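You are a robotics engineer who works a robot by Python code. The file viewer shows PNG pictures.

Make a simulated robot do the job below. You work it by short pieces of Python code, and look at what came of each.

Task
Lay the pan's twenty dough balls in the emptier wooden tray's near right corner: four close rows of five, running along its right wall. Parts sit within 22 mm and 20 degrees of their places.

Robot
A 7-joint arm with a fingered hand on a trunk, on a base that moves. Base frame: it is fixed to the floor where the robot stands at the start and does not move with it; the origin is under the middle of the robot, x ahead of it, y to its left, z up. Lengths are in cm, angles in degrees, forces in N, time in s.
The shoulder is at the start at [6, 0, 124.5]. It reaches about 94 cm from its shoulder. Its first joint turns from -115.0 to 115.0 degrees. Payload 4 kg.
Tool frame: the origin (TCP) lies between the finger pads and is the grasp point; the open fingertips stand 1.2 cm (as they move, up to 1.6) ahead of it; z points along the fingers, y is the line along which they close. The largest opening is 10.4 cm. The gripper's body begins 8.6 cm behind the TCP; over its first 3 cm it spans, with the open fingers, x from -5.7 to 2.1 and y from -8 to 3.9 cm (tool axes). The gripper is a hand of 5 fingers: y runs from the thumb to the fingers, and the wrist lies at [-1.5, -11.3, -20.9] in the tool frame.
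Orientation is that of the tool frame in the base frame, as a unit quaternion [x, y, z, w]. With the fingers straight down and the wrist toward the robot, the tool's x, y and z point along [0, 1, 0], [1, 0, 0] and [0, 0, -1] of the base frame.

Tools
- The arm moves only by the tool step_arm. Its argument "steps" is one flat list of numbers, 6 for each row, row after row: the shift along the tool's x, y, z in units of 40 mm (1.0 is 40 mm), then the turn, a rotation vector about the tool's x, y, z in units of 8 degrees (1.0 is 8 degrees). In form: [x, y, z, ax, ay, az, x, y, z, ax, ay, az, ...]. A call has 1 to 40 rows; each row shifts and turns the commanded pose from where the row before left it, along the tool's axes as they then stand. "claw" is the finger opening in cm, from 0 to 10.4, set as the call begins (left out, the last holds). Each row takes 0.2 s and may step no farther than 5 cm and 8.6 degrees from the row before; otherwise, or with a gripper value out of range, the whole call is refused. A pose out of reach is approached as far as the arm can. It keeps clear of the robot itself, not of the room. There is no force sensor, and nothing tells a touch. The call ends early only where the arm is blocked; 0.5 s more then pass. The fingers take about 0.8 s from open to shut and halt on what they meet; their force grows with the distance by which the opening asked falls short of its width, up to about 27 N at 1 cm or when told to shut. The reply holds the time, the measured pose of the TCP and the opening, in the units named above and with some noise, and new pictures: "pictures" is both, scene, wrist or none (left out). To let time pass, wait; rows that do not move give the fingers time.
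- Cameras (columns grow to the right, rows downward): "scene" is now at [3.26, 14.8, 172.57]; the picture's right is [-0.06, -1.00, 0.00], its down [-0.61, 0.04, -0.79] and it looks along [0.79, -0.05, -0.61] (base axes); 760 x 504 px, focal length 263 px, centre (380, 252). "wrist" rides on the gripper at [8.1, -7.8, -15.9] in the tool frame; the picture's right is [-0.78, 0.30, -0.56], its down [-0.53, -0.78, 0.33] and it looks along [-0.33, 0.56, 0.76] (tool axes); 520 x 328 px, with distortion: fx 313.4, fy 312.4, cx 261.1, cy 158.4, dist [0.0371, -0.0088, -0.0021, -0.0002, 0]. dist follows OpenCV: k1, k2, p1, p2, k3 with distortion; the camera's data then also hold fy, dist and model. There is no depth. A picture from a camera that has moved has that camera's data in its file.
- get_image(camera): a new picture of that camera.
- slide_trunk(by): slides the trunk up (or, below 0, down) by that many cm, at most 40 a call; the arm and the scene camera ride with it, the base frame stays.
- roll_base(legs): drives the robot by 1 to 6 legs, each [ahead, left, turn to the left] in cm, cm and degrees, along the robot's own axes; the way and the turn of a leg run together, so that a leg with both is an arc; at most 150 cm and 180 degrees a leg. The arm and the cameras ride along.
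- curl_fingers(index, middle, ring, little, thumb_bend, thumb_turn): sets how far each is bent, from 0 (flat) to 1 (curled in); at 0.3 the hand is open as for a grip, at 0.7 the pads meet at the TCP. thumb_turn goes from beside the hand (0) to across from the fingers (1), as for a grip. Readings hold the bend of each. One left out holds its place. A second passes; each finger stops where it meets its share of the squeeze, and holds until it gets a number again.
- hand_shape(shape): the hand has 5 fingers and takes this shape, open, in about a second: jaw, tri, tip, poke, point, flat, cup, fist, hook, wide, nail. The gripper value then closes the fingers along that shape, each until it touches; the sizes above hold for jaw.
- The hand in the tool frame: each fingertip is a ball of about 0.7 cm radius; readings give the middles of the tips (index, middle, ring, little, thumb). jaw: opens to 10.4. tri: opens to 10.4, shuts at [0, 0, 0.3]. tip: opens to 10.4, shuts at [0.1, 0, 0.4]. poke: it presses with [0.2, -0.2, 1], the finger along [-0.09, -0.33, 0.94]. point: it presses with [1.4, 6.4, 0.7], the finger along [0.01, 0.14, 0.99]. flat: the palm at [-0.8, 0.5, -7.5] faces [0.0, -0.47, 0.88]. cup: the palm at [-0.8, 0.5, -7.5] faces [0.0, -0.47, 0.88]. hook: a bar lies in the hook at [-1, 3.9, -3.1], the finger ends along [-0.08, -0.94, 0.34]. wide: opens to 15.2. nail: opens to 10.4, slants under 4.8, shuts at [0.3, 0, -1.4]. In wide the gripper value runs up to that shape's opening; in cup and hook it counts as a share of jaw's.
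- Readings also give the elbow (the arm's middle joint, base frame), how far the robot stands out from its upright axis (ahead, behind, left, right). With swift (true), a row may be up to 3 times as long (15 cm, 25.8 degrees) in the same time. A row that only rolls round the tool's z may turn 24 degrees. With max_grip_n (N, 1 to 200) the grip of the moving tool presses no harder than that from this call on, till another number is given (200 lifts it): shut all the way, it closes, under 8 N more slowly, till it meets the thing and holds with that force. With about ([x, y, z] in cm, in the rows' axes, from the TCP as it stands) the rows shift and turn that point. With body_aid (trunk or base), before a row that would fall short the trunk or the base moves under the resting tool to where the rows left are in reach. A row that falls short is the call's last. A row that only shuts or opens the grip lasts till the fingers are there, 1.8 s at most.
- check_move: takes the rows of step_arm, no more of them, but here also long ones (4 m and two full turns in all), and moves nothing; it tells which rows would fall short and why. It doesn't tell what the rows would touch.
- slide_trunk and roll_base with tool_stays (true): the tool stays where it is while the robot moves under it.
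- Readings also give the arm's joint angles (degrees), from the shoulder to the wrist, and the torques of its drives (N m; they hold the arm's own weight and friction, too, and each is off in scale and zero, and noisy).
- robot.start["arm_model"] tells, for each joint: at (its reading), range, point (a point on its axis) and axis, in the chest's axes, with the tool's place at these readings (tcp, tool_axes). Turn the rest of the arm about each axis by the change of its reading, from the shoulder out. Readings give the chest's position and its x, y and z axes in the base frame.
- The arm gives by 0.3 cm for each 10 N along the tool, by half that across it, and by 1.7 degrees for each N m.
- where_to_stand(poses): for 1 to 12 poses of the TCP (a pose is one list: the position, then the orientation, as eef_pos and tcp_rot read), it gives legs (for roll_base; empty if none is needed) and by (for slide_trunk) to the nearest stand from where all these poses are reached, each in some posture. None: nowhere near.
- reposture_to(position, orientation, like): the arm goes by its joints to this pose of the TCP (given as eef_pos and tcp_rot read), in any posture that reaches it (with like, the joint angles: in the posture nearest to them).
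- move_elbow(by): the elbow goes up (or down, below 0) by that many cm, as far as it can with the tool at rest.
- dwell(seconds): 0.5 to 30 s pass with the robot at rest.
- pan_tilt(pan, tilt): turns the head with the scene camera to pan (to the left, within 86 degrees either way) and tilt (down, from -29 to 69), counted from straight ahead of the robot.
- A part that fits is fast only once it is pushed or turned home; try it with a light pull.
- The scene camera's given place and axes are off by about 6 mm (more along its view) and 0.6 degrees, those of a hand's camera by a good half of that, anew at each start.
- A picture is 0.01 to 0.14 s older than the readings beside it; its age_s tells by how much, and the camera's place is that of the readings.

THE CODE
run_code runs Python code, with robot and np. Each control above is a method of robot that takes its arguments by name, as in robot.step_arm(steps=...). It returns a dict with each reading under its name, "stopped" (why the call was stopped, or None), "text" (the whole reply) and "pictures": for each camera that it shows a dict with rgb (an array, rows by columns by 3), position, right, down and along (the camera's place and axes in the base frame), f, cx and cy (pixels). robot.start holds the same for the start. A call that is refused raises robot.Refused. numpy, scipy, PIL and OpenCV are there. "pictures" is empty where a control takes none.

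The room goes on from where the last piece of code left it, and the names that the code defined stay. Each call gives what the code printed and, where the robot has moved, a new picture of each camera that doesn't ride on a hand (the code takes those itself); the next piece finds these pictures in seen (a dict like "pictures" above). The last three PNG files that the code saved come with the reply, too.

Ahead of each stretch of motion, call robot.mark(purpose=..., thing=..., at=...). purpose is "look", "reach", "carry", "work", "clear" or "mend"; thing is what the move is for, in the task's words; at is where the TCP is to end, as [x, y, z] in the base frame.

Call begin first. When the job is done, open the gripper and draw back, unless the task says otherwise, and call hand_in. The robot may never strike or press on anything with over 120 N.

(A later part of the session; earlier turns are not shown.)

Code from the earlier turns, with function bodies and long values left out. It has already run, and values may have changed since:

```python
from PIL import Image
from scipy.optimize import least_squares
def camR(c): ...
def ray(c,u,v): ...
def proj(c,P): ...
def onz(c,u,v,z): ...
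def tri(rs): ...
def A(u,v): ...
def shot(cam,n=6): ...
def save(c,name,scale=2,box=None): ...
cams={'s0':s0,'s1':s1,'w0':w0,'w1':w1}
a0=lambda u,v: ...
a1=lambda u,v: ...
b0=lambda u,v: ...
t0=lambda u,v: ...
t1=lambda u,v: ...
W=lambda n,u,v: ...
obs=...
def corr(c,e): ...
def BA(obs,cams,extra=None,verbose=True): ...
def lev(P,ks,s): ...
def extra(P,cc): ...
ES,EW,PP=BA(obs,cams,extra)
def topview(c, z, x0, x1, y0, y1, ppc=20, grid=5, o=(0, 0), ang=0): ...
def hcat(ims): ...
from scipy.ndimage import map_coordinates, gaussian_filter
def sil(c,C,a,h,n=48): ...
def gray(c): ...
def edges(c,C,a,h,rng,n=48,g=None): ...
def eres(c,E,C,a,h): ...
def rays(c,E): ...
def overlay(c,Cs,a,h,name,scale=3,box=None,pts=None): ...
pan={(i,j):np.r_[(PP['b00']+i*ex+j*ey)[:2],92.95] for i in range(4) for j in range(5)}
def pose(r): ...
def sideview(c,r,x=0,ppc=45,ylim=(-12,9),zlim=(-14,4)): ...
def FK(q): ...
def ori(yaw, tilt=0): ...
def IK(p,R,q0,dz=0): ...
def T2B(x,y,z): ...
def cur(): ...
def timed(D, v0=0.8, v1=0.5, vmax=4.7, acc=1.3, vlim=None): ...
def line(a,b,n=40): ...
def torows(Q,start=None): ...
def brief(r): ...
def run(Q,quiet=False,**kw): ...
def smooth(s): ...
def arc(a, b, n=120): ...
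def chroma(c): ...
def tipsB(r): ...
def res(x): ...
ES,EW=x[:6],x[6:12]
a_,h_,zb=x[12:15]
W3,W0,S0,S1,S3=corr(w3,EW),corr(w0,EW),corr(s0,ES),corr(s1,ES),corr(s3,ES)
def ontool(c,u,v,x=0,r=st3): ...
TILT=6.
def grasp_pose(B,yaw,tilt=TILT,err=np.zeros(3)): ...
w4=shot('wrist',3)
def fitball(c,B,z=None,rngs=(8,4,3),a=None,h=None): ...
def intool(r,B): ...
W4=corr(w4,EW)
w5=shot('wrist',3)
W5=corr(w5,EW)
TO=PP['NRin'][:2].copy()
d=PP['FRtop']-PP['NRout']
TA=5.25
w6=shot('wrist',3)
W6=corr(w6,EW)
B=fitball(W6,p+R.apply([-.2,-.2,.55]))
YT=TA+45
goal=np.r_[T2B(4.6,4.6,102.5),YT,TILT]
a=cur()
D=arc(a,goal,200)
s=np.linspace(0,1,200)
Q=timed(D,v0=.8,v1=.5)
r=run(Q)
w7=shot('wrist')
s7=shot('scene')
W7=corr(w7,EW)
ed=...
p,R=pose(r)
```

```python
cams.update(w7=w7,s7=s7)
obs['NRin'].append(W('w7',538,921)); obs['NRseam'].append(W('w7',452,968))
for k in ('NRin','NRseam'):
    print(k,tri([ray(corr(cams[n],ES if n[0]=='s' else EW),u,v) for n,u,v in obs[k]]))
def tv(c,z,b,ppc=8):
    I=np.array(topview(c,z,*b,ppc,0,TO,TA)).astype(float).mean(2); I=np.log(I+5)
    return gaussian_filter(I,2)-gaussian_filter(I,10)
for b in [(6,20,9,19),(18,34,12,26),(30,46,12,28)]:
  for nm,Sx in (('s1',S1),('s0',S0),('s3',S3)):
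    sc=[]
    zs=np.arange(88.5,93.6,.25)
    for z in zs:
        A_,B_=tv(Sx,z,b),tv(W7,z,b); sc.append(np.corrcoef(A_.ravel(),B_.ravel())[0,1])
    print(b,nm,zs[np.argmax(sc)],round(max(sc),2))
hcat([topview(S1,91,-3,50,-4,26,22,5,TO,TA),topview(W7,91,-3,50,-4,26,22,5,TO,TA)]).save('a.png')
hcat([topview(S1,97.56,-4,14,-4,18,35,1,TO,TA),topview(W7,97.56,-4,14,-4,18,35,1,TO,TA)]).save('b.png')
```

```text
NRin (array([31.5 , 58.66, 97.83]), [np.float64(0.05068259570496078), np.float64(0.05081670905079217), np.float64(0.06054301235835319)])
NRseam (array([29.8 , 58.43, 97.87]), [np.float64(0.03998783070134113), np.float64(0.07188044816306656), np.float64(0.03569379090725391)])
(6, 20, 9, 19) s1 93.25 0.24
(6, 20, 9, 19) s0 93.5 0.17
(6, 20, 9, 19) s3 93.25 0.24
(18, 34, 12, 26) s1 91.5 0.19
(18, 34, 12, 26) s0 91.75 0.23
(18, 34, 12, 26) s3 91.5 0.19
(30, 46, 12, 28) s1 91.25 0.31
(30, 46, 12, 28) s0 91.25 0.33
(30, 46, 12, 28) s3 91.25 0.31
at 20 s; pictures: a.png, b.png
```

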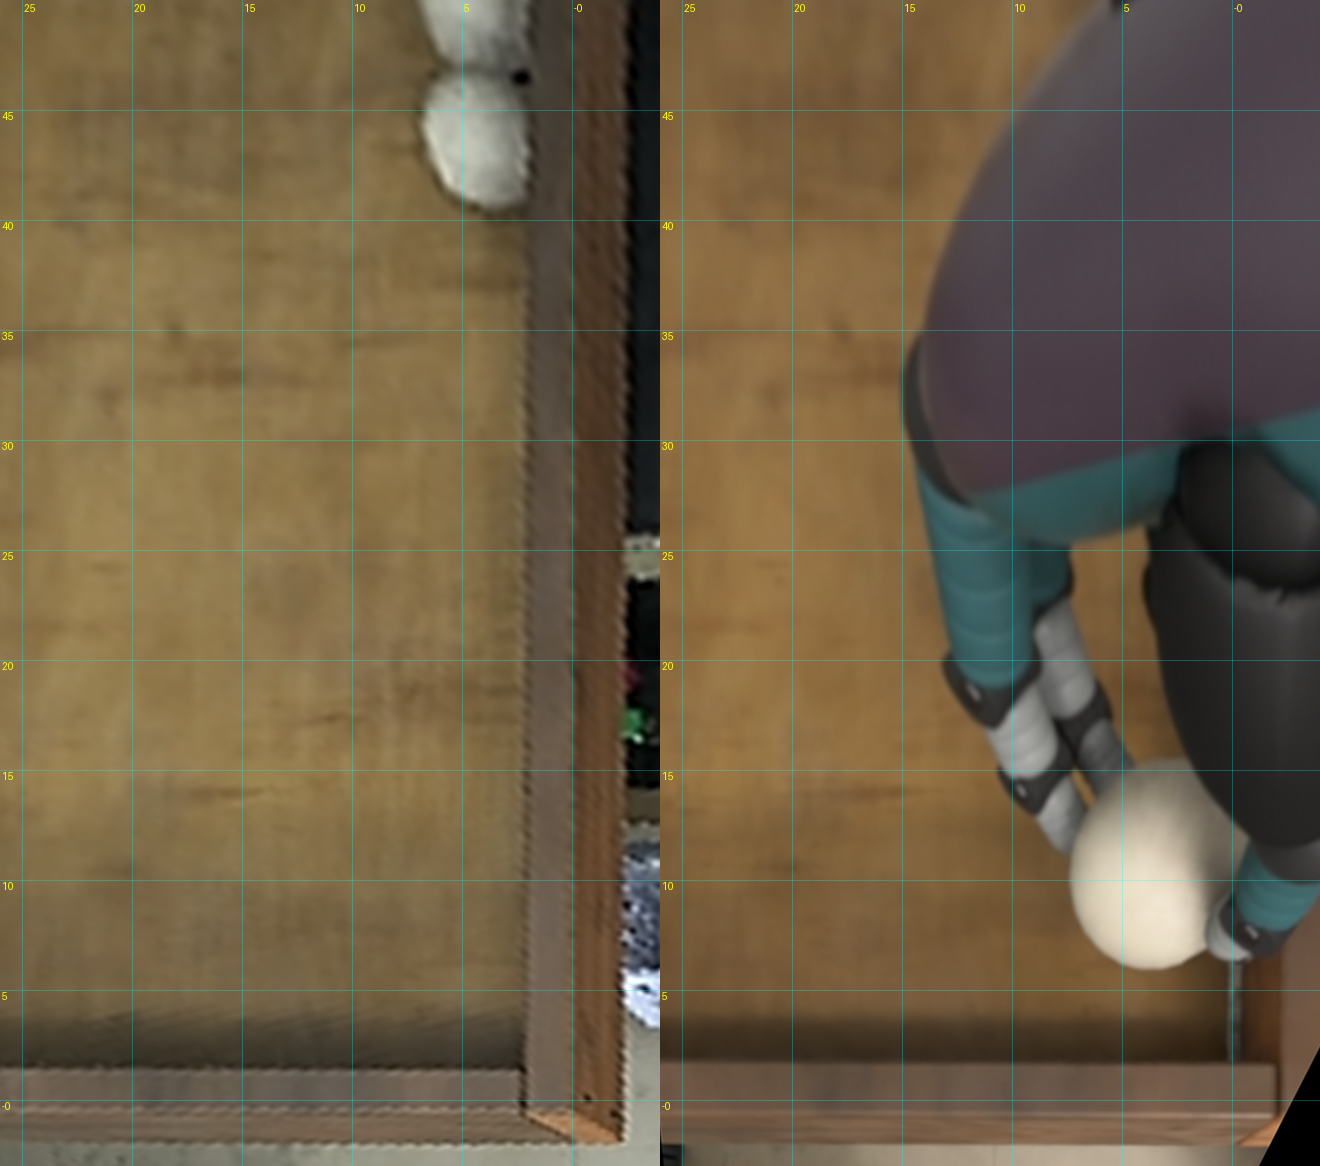

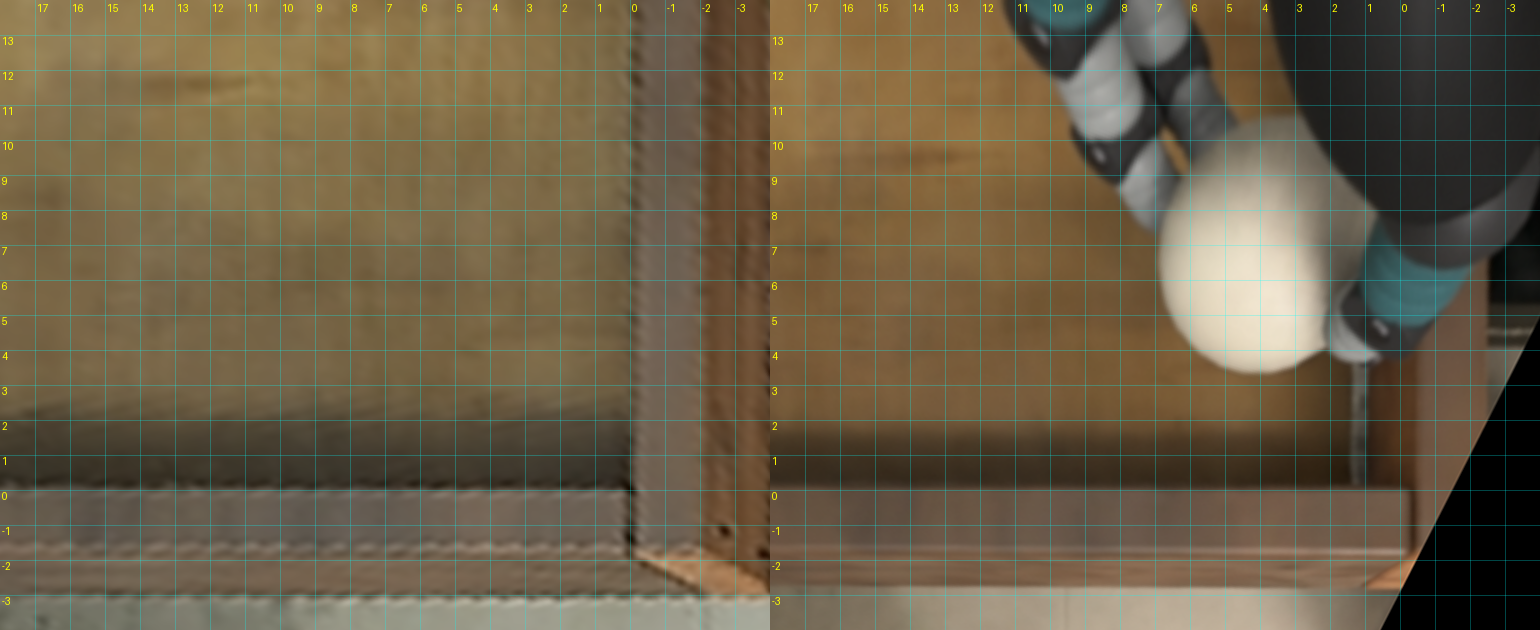

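```python
TO=np.array([31.52,58.62])
def B2T(P):
    ca,sa=np.cos(np.radians(TA)),np.sin(np.radians(TA)); d=np.asarray(P)[...,:2]-TO
    return np.stack([ca*d[...,0]+sa*d[...,1],-sa*d[...,0]+ca*d[...,1],np.asarray(P)[...,2]],-1)
S7=corr(s7,ES)
old=[T2B(x_,3.75,93.3) for x_ in (42.4,48.3,54.2,60.0)]
def blue(c):
    if 'bl' not in c: c['bl']=gaussian_filter(60*np.log(c.get('avg',c['rgb'])[...,2].astype(float)+20),0.5)
    return c['bl']
for i in range(4):
    B=old[i]
    for rng in (3,2,1.5):
        cs=[S0,S1,S3,S7]+([W7] if i>=2 else [])
        EE=[edges(c,B,a_,h_,rng if 'dist' not in c else rng+1,g=blue(c))[0] for c in cs]
        f=lambda x:np.concatenate([eres(c,E,x,a_,h_) for c,E in zip(cs,EE) if len(E)]+[[(x[2]-93.3)*(3 if i<2 else 0.01)]])
        B=least_squares(f,B,loss='cauchy',f_scale=.08).x
    old[i]=B; print(B2T(B))
hcat([overlay(W7,old,a_,h_,None,8,(420,105,520,175)),overlay(S3,old,a_,h_,None,12,(325,272,370,330))]).save('a.png')
```

```text
[42.05  3.19 93.29]
[48.61  3.84 92.33]
[53.7   3.21 93.06]
[59.35  3.37 93.08]
at 20 s; pictures: a.png
```

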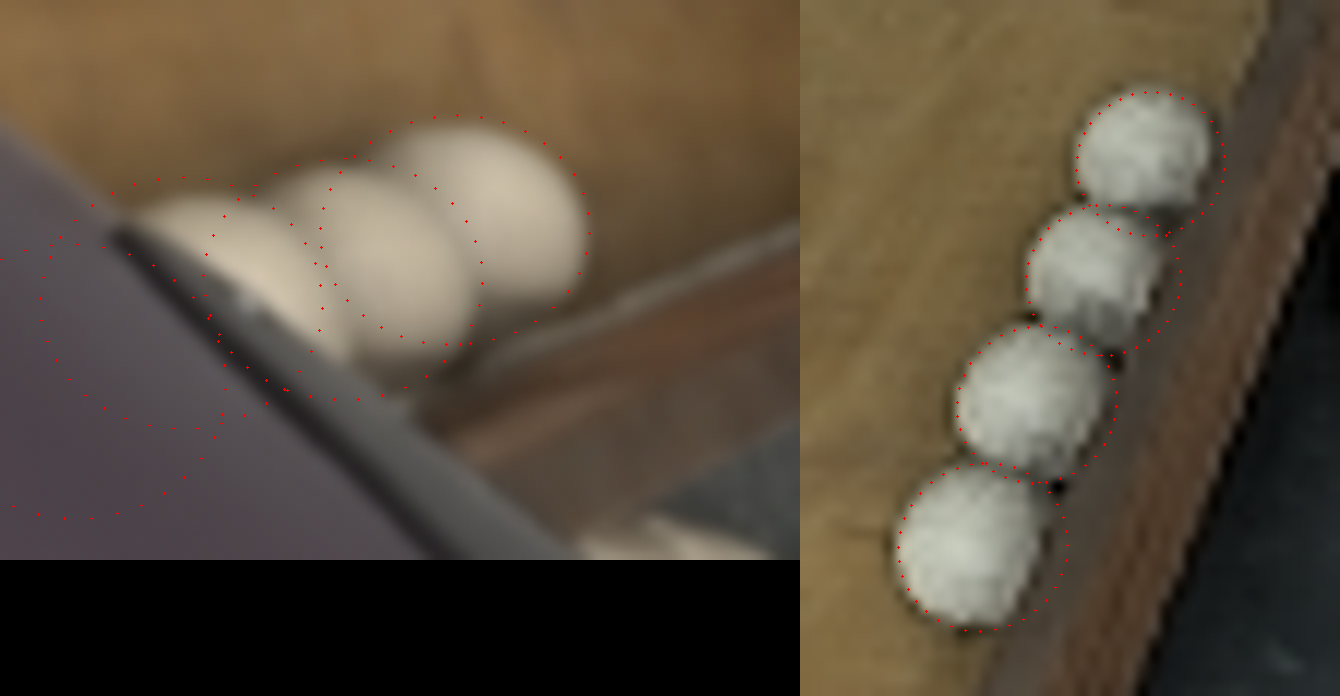

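```python
def place(i,j): return T2B(4.1+5.74*i,3.85+5.68*j,93.35)
INH=np.array([-0.2,-0.3,0.55])
errT=np.array([-0.15,-0.12,0.05])
g=np.r_[place(0,0)-ori(YT,TILT).apply(INH)-errT,YT,TILT]; print(g)
D=line(cur(),g,60)
r=run(timed(D,v0=.8,v1=.3,vmax=2.2,acc=.5)); st8=r; print(r['fingertips'],r['joint torques'])
w8=shot('wrist',3); W8=corr(w8,EW)
ed=np.array([T2B(t,0,97.85) for t in np.arange(0,40,1.)]+[T2B(0,t,97.85) for t in np.arange(0,30,1.)]+[T2B(t,0,91.15) for t in np.arange(0,40,2.)])
overlay(W8,[place(0,0)],a_,h_,'a.png',3,pts=ed)
```

```text
[35.47 63.35 93.82 50.25  6.  ]
t 21.4 pos [35.27 63.27 93.68] err [-0.2  -0.08 -0.14] rot [-0.18  0.09  0.05] gap 3.74 q [-80.4, 48.3, -21.8, 115.5, 30.9, -6.7, 9.2] stop None
[[0.86, 2.54, 0.43], [-0.83, 2.6, 0.38], [-2.54, -0.59, -6.21], [-3.51, -0.72, -6.7], [-0.02, -2.83, 0.26]] [1.92, -18.87, -2.06, -2.84, -0.17, -0.79, -0.04]
at 21 s; pictures: scene, a.png
```

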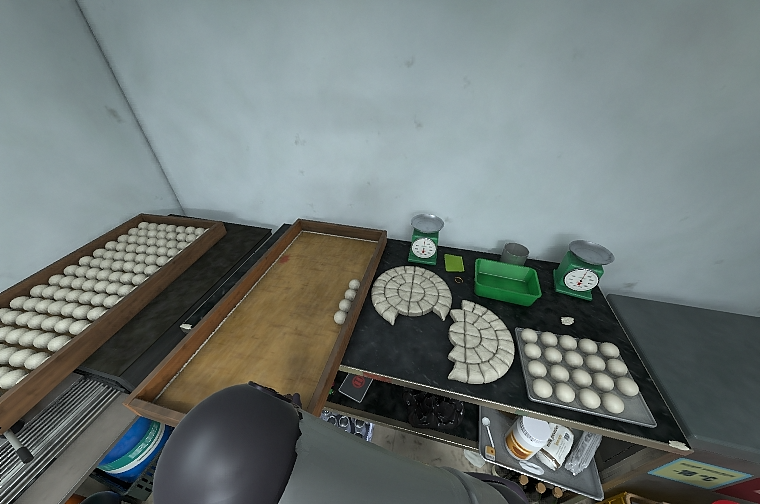

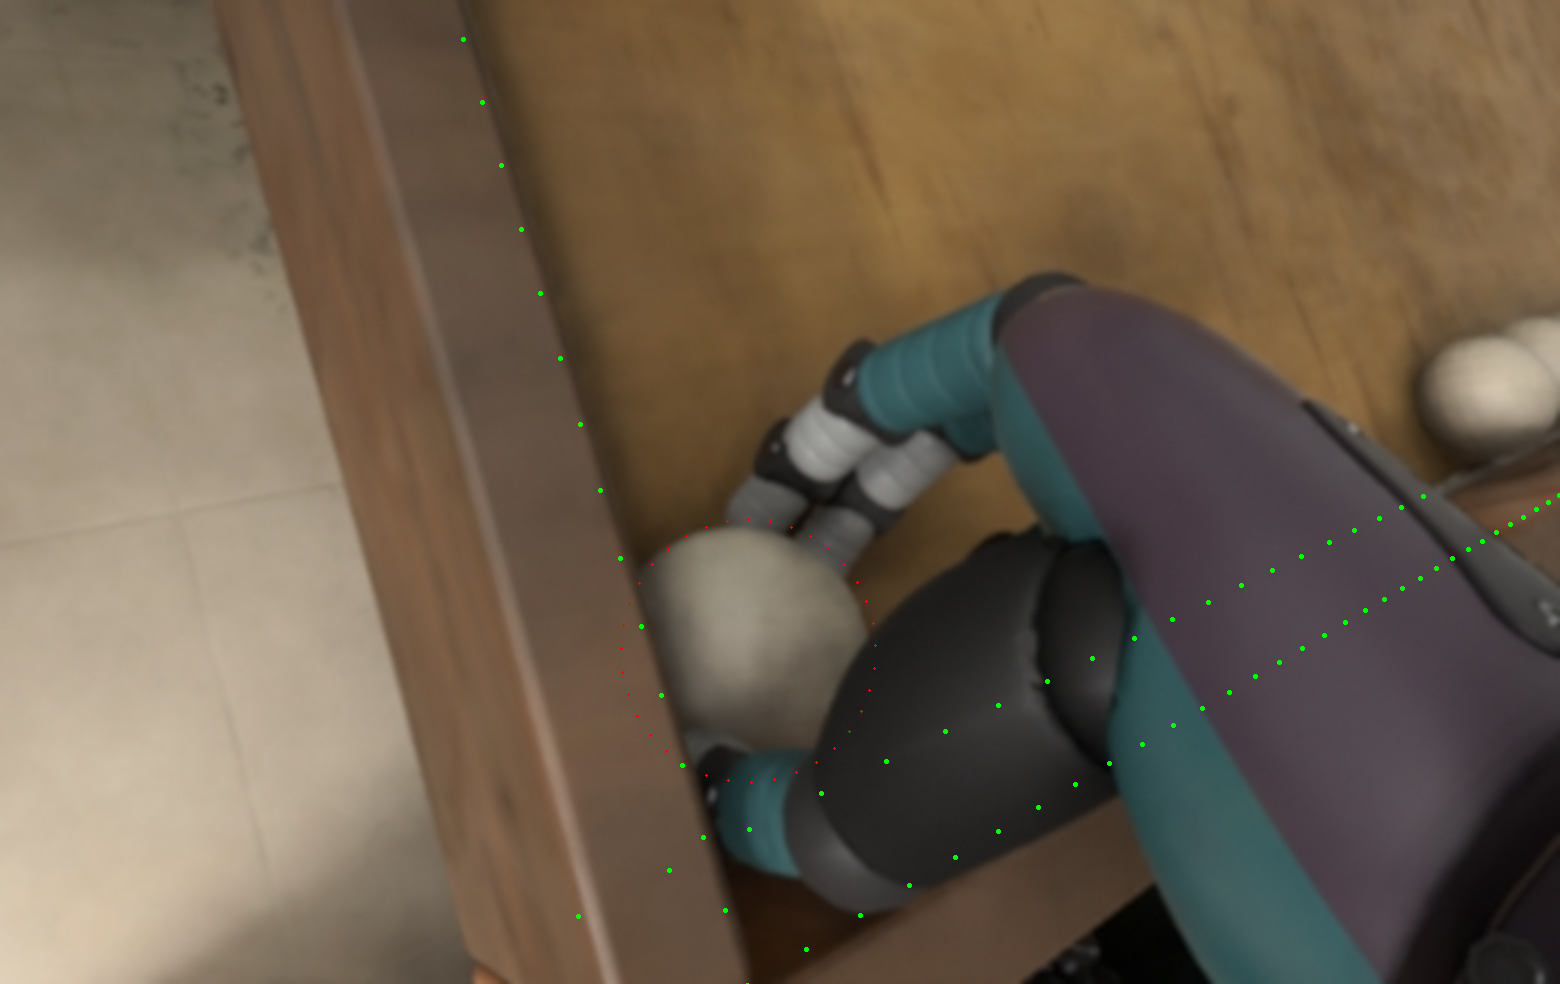

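```python
for b in [(8,18,12.5,19),(14,30,13,18),(28,42,13.5,19)]:
    zs=np.arange(89.5,92.6,.1)
    sc=[np.corrcoef(tv(W8,z,b,10).ravel(),tv(W7,z,b,10).ravel())[0,1] for z in zs]
    print(b,zs[np.argmax(sc)].round(2),round(max(sc),2))
hcat([topview(W7,91.1,-3,50,-4,26,22,5,TO,TA),topview(W8,91.1,-3,50,-4,26,22,5,TO,TA)]).save('a.png')
B=old[0]
for rng in (5,3,2):
    cs=[S0,S1,S3,S7,W8]
    EE=[edges(c,B,a_,h_,2 if 'dist' not in c else rng+1,g=blue(c))[0] for c in cs]
    B=least_squares(lambda x:np.concatenate([eres(c,E,x,a_-.1,h_-.1) for c,E in zip(cs,EE) if len(E)]),B,loss='cauchy',f_scale=.08).x
print(B2T(B))
overlay(W8,[B],a_-.1,h_-.1,'b.png',10,(440,90,520,170))
```

```text
(8, 18, 12.5, 19) 91.2 0.96
(14, 30, 13, 18) 90.8 0.43
(28, 42, 13.5, 19) 91.2 0.25
[42.01  3.29 93.29]
at 21 s; pictures: a.png, b.png
```

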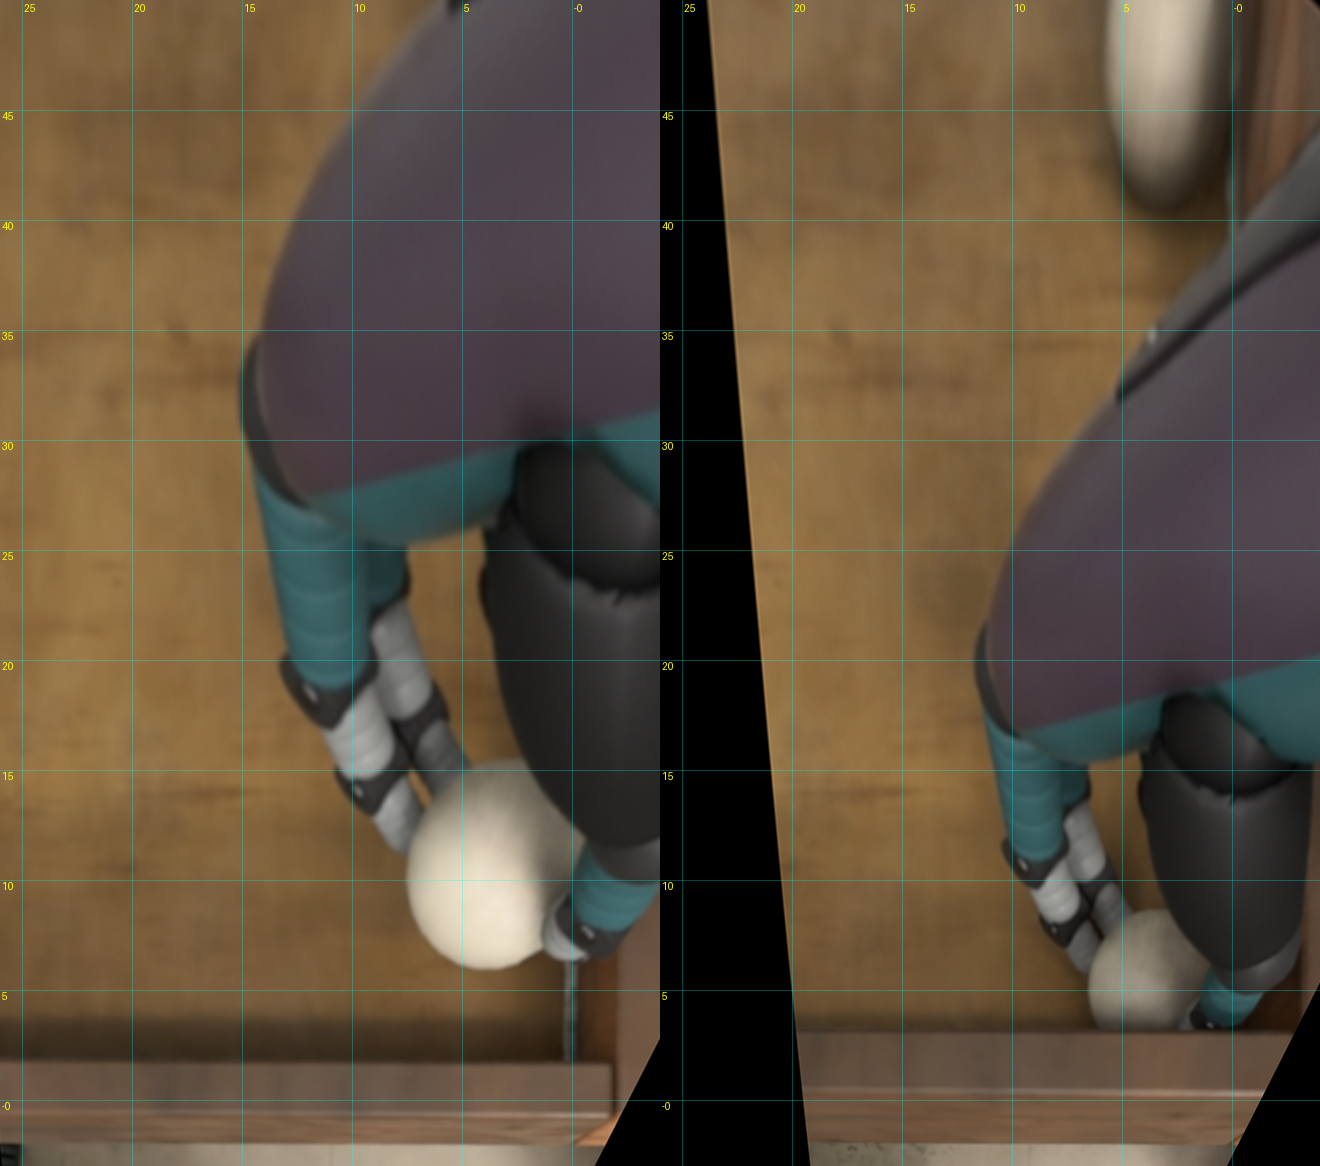

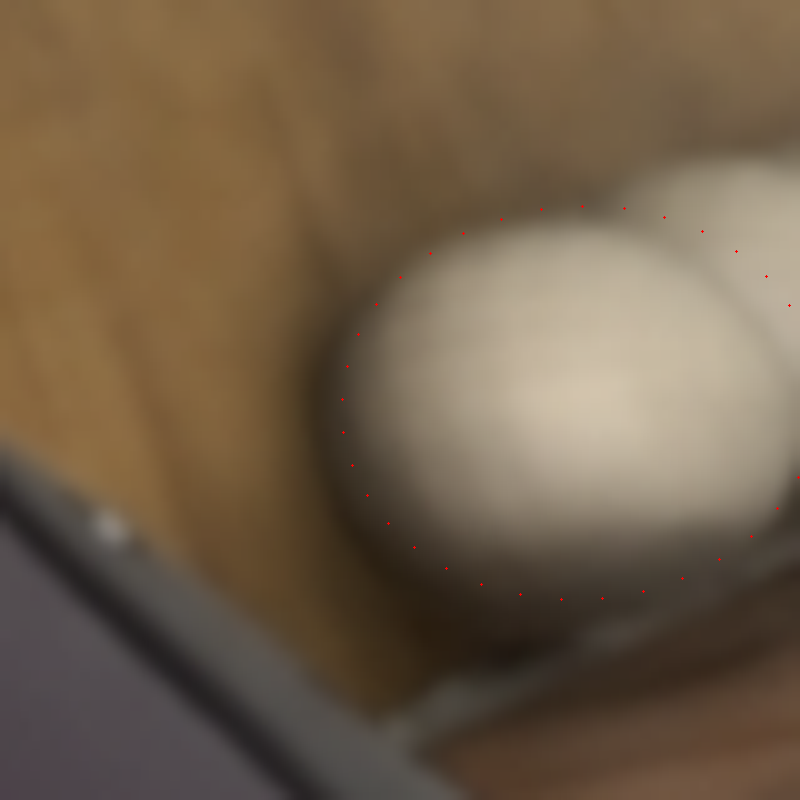

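```python
robot.mark(purpose='clear',thing='dough ball',at=[float(v) for v in cur()[:3]+[0.4,0.5,8.5]])
up=cur()+[0.45,0.55,8.5,0,0]
Q=np.vstack([cur(),timed(line(cur(),up),v0=.5,v1=1.0,vmax=2.5,acc=.7)])
r=run(Q,claw=5.9); st9=r; print(r['fingertips'])
w9=shot('wrist',3); W9=corr(w9,EW)
overlay(W9,[place(0,0)],a_,h_-.2,'a.png',3,pts=ed)
```

```text
t 24.1 pos [ 35.85  63.95 102.44] err [-0.07  0.05  0.12] rot [-0.18  0.09  0.05] gap 5.87 q [-91.7, 37.9, -37.1, 116.2, 29.9, 7.3, 8.6] stop None
[[0.97, 3.62, 0.47], [-0.93, 3.57, 0.45], [-2.5, -0.69, -5.43], [-3.66, -0.93, -6.15], [-0.01, -3.84, 0.36]]
at 24 s; pictures: scene, a.png
```

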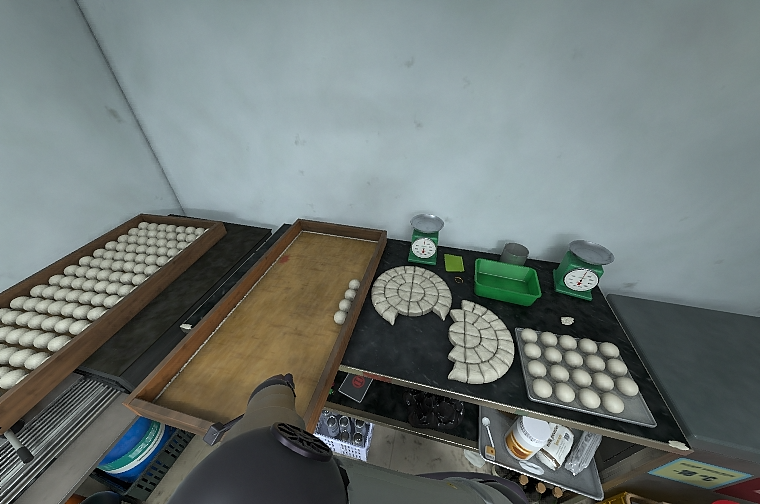

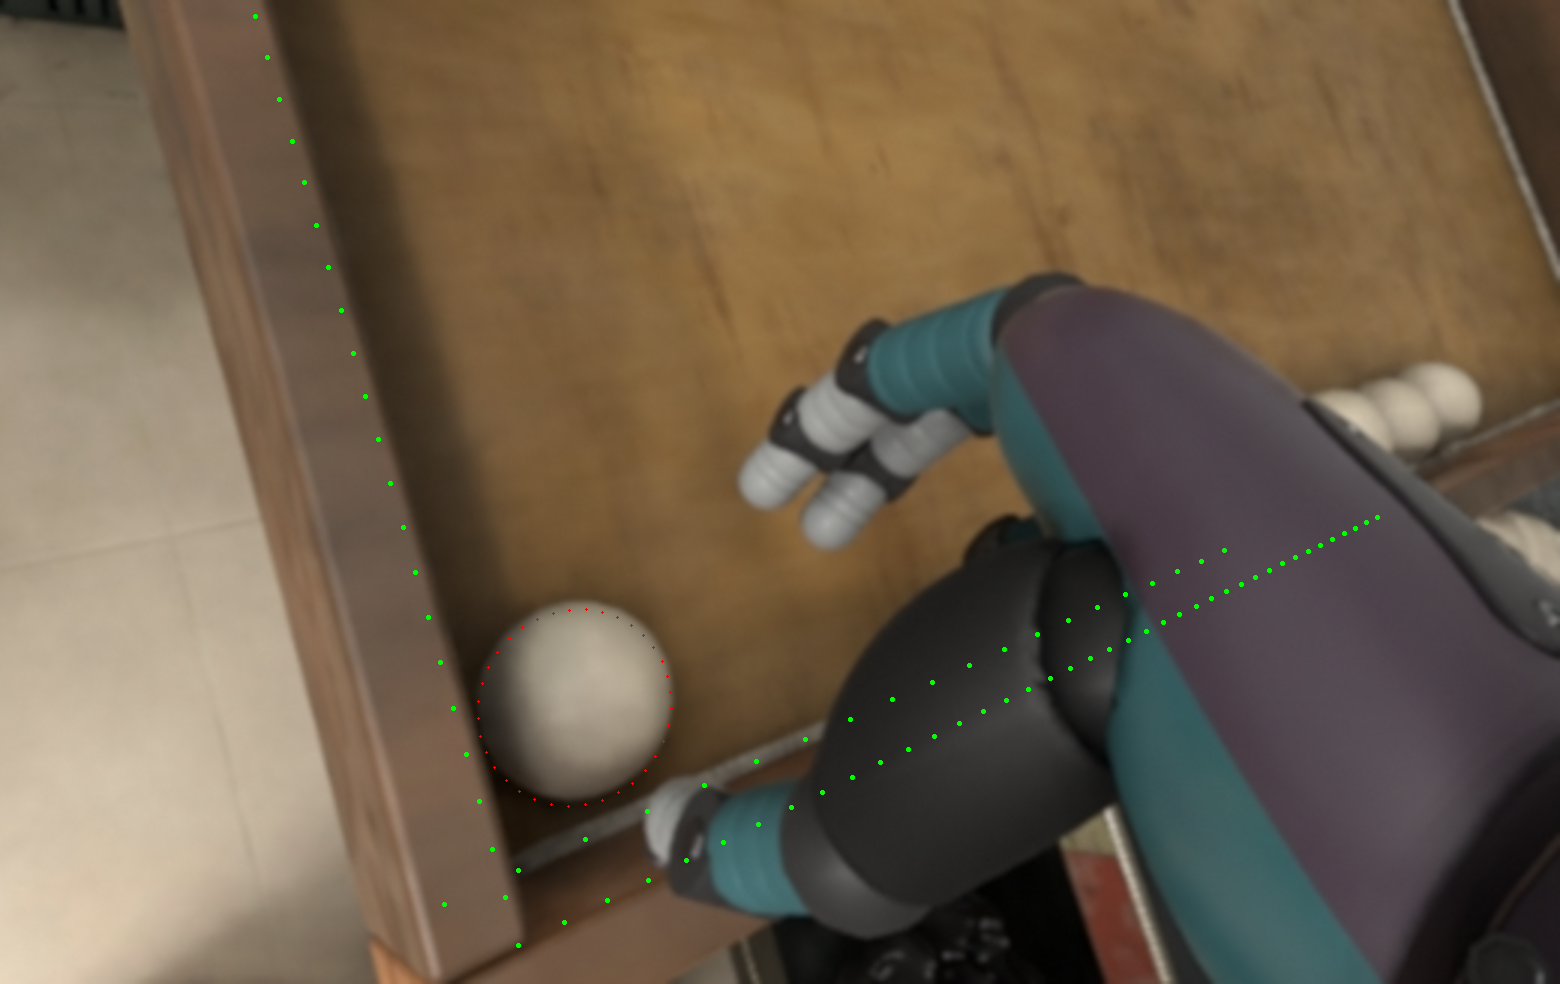

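```python
def bez(a,b,c,n=30):
    t=np.linspace(0,1,n)[:,None]; return (1-t)**2*np.array(a)+2*t*(1-t)*np.array(b)+t*t*np.array(c)
def swing(a,b,zclA,zcA,zcB,zclB,offA=(0,0),offB=(0,0),rhA=12,rhB=12):
    a1=a.copy();a1[:2]+=offA;b1=b.copy();b1[:2]+=offB
    H=arc(a1,b1,300); L=np.r_[0,np.cumsum(np.linalg.norm(np.diff(H[:,:2],axis=0),axis=1))]; Lt=L[-1]
    zclA=max(zclA,a[2])
    hz=np.vstack([bez((0,zclA),(0,zcA),(rhA,zcA)),np.linspace((rhA,zcA),(Lt-rhB,zcB),120)[1:-1],bez((Lt-rhB,zcB),(Lt,zcB),(Lt,zclB))])
    M=np.stack([np.interp(hz[:,0],L,H[:,k]) for k in range(5)],1); M[:,2]=hz[:,1]
    return np.vstack([line(a,M[0],15)[:-1],M,line(M[-1],b,25)[1:]])
def slow_ends(D,k0=0.9,k1=0.5):
    L=np.r_[0,np.cumsum(np.linalg.norm(np.diff(D[:,:3],axis=0),axis=1))]
    return np.minimum(np.sqrt(.7**2+2*k0*L),np.sqrt(.3**2+2*k1*(L[-1]-L)))
def fl(v): return [round(float(x),1) for x in v[:3]]
for k,B in [((0,3),[71.43,-21.05]),((1,4),[78.42,-26.88]),((1,3),[77.72,-20.38])]: pan[k][:2]=B
left=[k for k in pan if k!=(0,4)]
placed={}
def fit_tray(c,B):
    B=np.array(B,float)
    for rng in (7,4,3):
        E,w=edges(c,B,a_,2.25,rng,g=blue(c))
        if len(E)<10: return B,0
        s=least_squares(lambda x:eres(c,E,np.r_[x,93.35],a_+.02,2.27),B[:2],loss='cauchy',f_scale=.05); B=np.r_[s.x,93.35]
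    return B,int((abs(s.fun)<.08).sum())
placed[0,0],n=fit_tray(W9,place(0,0)); print('first',B2T(placed[0,0]),n)
errP=np.array([-0.05,-0.03,0.03])
def reach(k,yaw,tilt=TILT):
    g=np.r_[pan[k]-ori(yaw,tilt).apply([-0.1,-0.1,0.48])-errP,yaw,tilt]
    robot.mark(purpose='reach',thing='dough ball',at=fl(g))
    a=cur(); D=swing(a,g,a[2],a[2]+1.8,101.5,96.8,rhA=8)
    Q=timed(D,v0=1.0,v1=.3,vlim=slow_ends); assert len(Q)<=40,len(Q)
    ck=robot.check_move(steps=torows(Q))['text']
    if not ck.startswith('every row'): print(ck); raise RuntimeError('reach')
    r=run(Q,claw=6.3); c=corr(shot('wrist',3),EW)
    B,n,m=fitball(c,pan[k],zb,rngs=(10,5,3)); off=intool(r,B); print('  rows',len(Q),'ball',k,B-pan[k],n,'in tool',off)
    for kk in left:
        if kk==k: continue
        uv=proj(c,pan[kk])[0]
        if 45<uv[0]<250 and 30<uv[1]<290:
            B2,n2,m2=fitball(c,pan[kk],zb)
            if n2>=30 and np.linalg.norm(B2-pan[kk])<.7: pan[kk]=0.4*pan[kk]+0.6*B2
    return r,c,B,off,n
r,c,B,off,n=reach((0,3),-43)
overlay(c,[B]+[pan[k] for k in left if k!=(0,3)],a_,h_,'a.png',2)
```

```text
first [ 4.17  4.03 93.35] 48
t 31.6 pos [ 71.52 -21.25  92.87] err [-0.14 -0.2   0.08] rot [ 0.11  0.32 -0.02] gap 6.25 q [58.3, 59.1, -10.4, 84.0, 47.2, 9.3, -41.2] stop None
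  rows 32 ball (0, 3) [-0.01  0.05  0.  ] 41 in tool [ 0.12 -0.19  0.54]
at 32 s; pictures: scene, a.png
```

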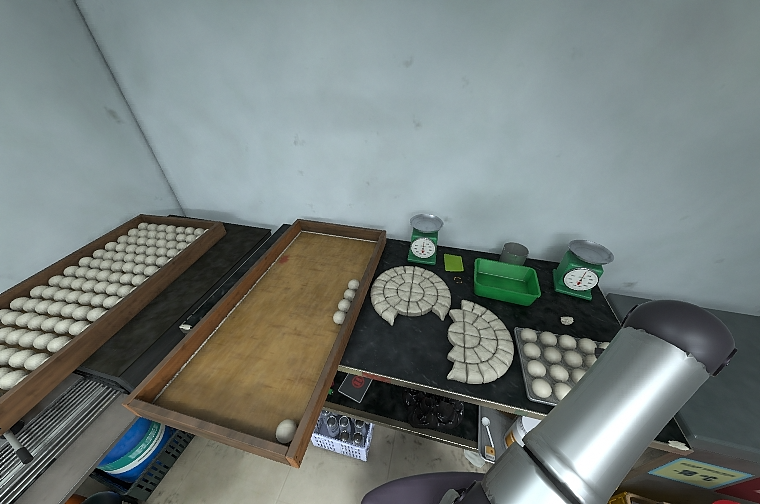

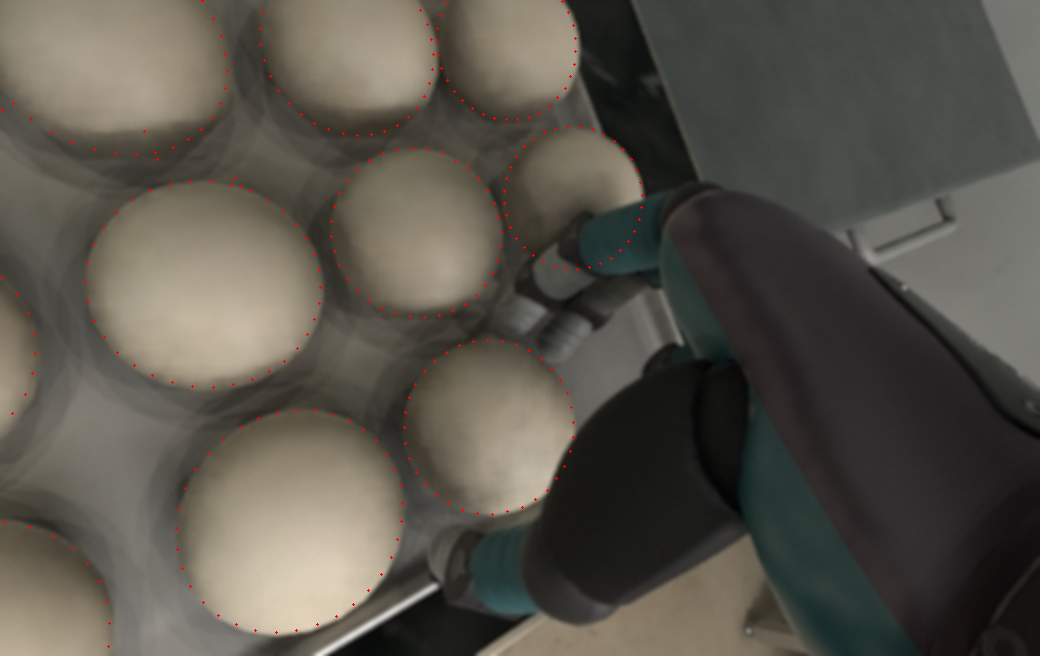

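```python
errT=np.array([-0.15,-0.08,-0.08])
def grip(k,B):
    r=run(np.array([cur()]),quiet=True,claw=0,max_grip_n=3)
    c=corr(shot('wrist',3),EW); B2,n,m=fitball(c,B,zb); off=intool(r,B2)
    print('  grip t',r['clock'],'gap',r['finger_gap'],'in hand',off,n)
    if not(3.6<r['finger_gap']<5.4) or np.linalg.norm(off[:2])>.8: overlay(c,[B2],a_,h_,'x.png',2); raise RuntimeError('grip')
    left.remove(k); return r,off
def carry(ij,off,rg,yaw=None,tilt=TILT,shift=(0,0)):
    yaw=YT if yaw is None else yaw
    T=T2B(*(B2T(place(*ij))+[shift[0],shift[1],0])); T[2]=zb+0.9
    g=np.r_[T-ori(yaw,tilt).apply(off)-errT,yaw,tilt]
    robot.mark(purpose='carry',thing='dough ball',at=fl(g))
    ins=T2B(0.5 if ij[0]==0 else 0.3,0.6 if ij[1]==0 else 0.3,0)[:2]-TO
    a=cur(); D=swing(a,g,96.8,103,105.5,101 if 0 in ij else 100,offB=ins,rhB=9)
    Q=timed(D,v0=.7,v1=.3,vlim=slow_ends); assert len(Q)<=40,len(Q)
    ck=robot.check_move(steps=torows(Q))['text']
    if not ck.startswith('every row'): print(ck); raise RuntimeError('reach')
    r=run(Q); c=corr(shot('wrist',2),EW); p,R=pose(r); Bp=p+R.apply(off)
    print('  rows',len(Q),'held at',B2T(Bp),'aim',B2T(T))
    if r['finger_gap']<3.0 or np.linalg.norm((Bp-T)[:2])>.6 or abs(Bp[2]-T[2])>.45: overlay(c,[Bp],a_,h_,'x.png',2); raise RuntimeError('carry')
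    return r,c,Bp,ins
def clear(ij,ins,Bp):
    up=cur()+[ins[0],ins[1],7.6 if 0 in ij else 6.8,0,0]
    robot.mark(purpose='clear',thing='dough ball',at=fl(up))
    r=run(np.vstack([cur(),timed(line(cur(),up),v0=.6,v1=1.2,vmax=2.8,acc=.9)]),quiet=True,claw=5.9)
    c=corr(shot('wrist',3),EW); B,n=fit_tray(c,np.r_[Bp[:2],93.35]); placed[ij]=B
    print('  placed',ij,B2T(B),'off',(B2T(B)-B2T(place(*ij)))[:2],n,'t',r['clock'])
    return c,n
rg,off=grip((0,3),B)
r,c1,Bp,ins=carry((1,0),off,rg)
c2,n=clear((1,0),ins,Bp)
hcat([overlay(c1,[Bp,placed[0,0]],a_,2.25,None,1.6),overlay(c2,placed.values(),a_,2.25,None,1.6)]).save('a.png')
```

```text
grip t 33.2 gap 4.4 in hand [ 0.08 -0.34  0.53] 33
t 40.9 pos [41.3  63.59 94.05] err [-0.13 -0.1   0.23] rot [ 0.11  0.23 -0.07] gap 3.83 q [-65.5, 47.2, -15.1, 113.1, 26.4, -7.8, 2.7] stop None
  rows 33 held at [ 9.85  3.83 93.56] aim [ 9.84  3.85 93.25]
  placed (1, 0) [ 9.73  3.95 93.35] off [-0.11  0.1 ] 48 t 43.2
at 43 s; pictures: scene, a.png
```

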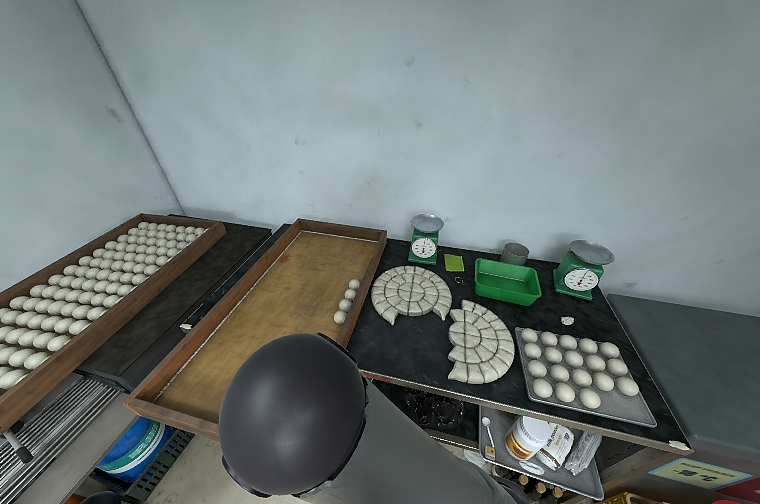

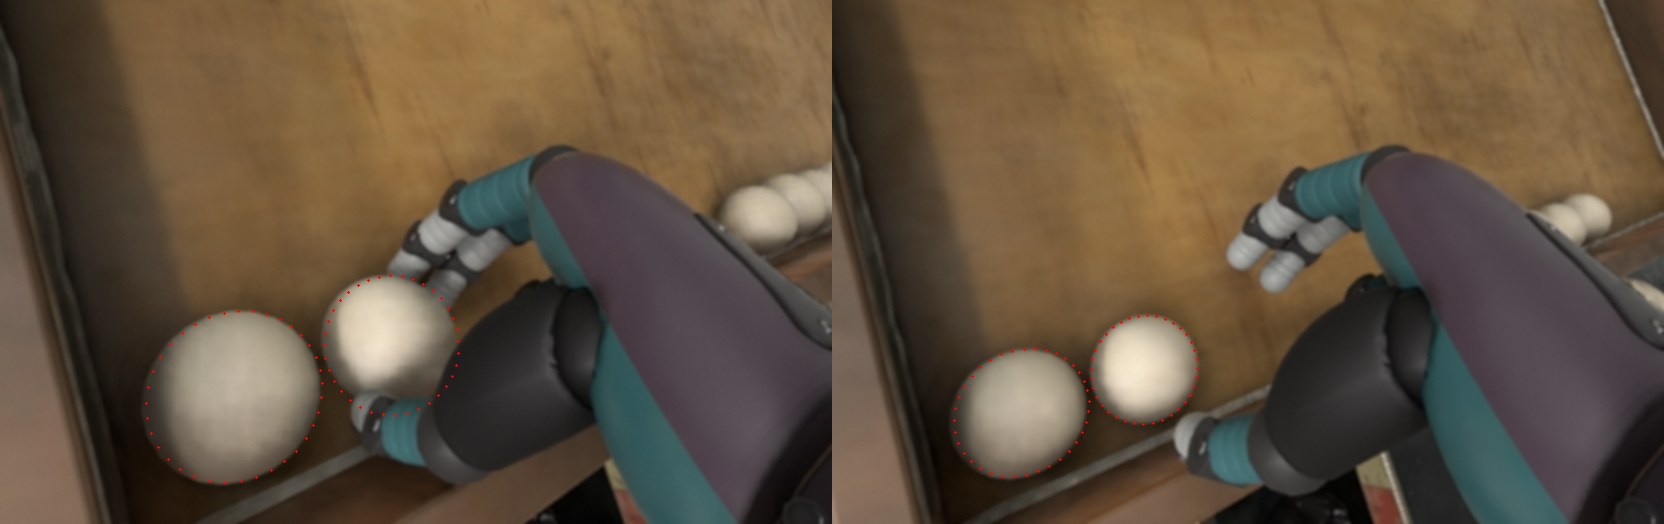

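```python
errT=np.array([-0.17,-0.08,0.08]); errP=np.array([-0.1,-0.12,0.06])
def cycle(k,ij,yawP=None,tiltP=TILT,yawT=None,tiltT=TILT):
    yawP=(-39 if k[1]==4 else -43) if yawP is None else yawP
    r,c0,B,off,n=reach(k,yawP,tiltP)
    if n<18 or np.linalg.norm(off[:2])>.65: overlay(c0,[B],a_,h_,'x.png',2); raise RuntimeError('ball off')
    rg,off=grip(k,B)
    r,c1,Bp,ins=carry(ij,off,rg,yawT,tiltT)
    c2,n=clear(ij,ins,Bp)
    im=hcat([overlay(c0,[B],a_,h_,None,1),overlay(c1,[Bp],a_,2.25,None,1),overlay(c2,placed.values(),a_,2.25,None,1)])
    if n<20 or np.linalg.norm((placed[ij]-place(*ij))[:2])>.7: im.save('x.png'); raise RuntimeError('placed off')
    return im
def vcat(ims):
    o=Image.new('RGB',(max(i.width for i in ims),sum(i.height for i in ims)));y=0
    for i in ims:o.paste(i,(0,y));y+=i.height
    return o
ims=[]
for k,ij in [((0,2),(2,0)),((0,1),(3,0)),((0,0),(4,0))]:
    ims.append(cycle(k,ij)); vcat(ims).save('a.png')
```

```text
t 50.3 pos [ 70.92 -15.15  92.79] err [-0.09 -0.2   0.03] rot [-0.09  0.22  0.24] gap 6.34 q [57.2, 54.5, -4.2, 94.5, 37.1, 0.1, -31.1] stop None
  rows 29 ball (0, 2) [-0.06  0.09  0.  ] 37 in tool [-0.02 -0.28  0.47]
  grip t 51.7 gap 4.51 in hand [-0.05 -0.48  0.47] 28
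t 58.9 pos [46.89 64.19 93.72] err [-0.26 -0.21  0.13] rot [-0.07  0.06  0.2 ] gap 4.08 q [-54.1, 49.0, -10.9, 108.1, 20.7, -6.3, -0.5] stop None
  rows 30 held at [15.48  3.73 93.3 ] aim [15.58  3.85 93.25]
  placed (2, 0) [15.7   3.93 93.35] off [0.12 0.08] 48 t 61.2
t 67.1 pos [70.56 -8.84 92.85] err [ 0.07 -0.48  0.09] rot [ 0.05  0.17 -0.03] gap 6.37 q [49.4, 51.5, -5.8, 102.6, 29.1, -4.7, -16.3] stop None
  rows 26 ball (0, 1) [-0.04 -0.04  0.  ] 38 in tool [-0.01 -0.47  0.55]
  grip t 69.5 gap 4.32 in hand [-0.02 -0.56  0.55] 25
t 75.6 pos [52.9  65.   93.74] err [-0.04  0.03  0.08] rot [-0.14  0.21  0.19] gap 3.88 q [-43.8, 50.7, -7.0, 101.5, 20.1, -2.5, -8.0] stop None
  rows 28 held at [21.46  3.94 93.25] aim [21.32  3.85 93.25]
  placed (3, 0) [21.66  3.87 93.35] off [0.34 0.02] 46 t 78.3
t 84.0 pos [69.76 -2.57 92.79] err [ 0.01 -0.26  0.03] rot [ 0.05  0.17 -0.03] gap 6.31 q [40.0, 49.2, -8.2, 110.1, 29.2, -9.3, -8.9] stop None
  rows 24 ball (0, 0) [ 0.07 -0.06  0.  ] 36 in tool [-0.07 -0.18  0.46]
  grip t 85.6 gap 4.56 in hand [-0.01 -0.21  0.35] 29
t 91.4 pos [58.16 65.33 93.65] err [-0.27  0.12  0.15] rot [-0.08  0.06  0.05] gap 4.0 q [-35.9, 53.3, -4.1, 94.8, 16.0, 1.2, -10.0] stop None
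  rows 26 held at [26.98  4.06 93.32] aim [27.06  3.85 93.25]
  placed (4, 0) [27.11  3.88 93.35] off [0.05 0.03] 48 t 94.3
at 94 s; pictures: scene, a.png
```

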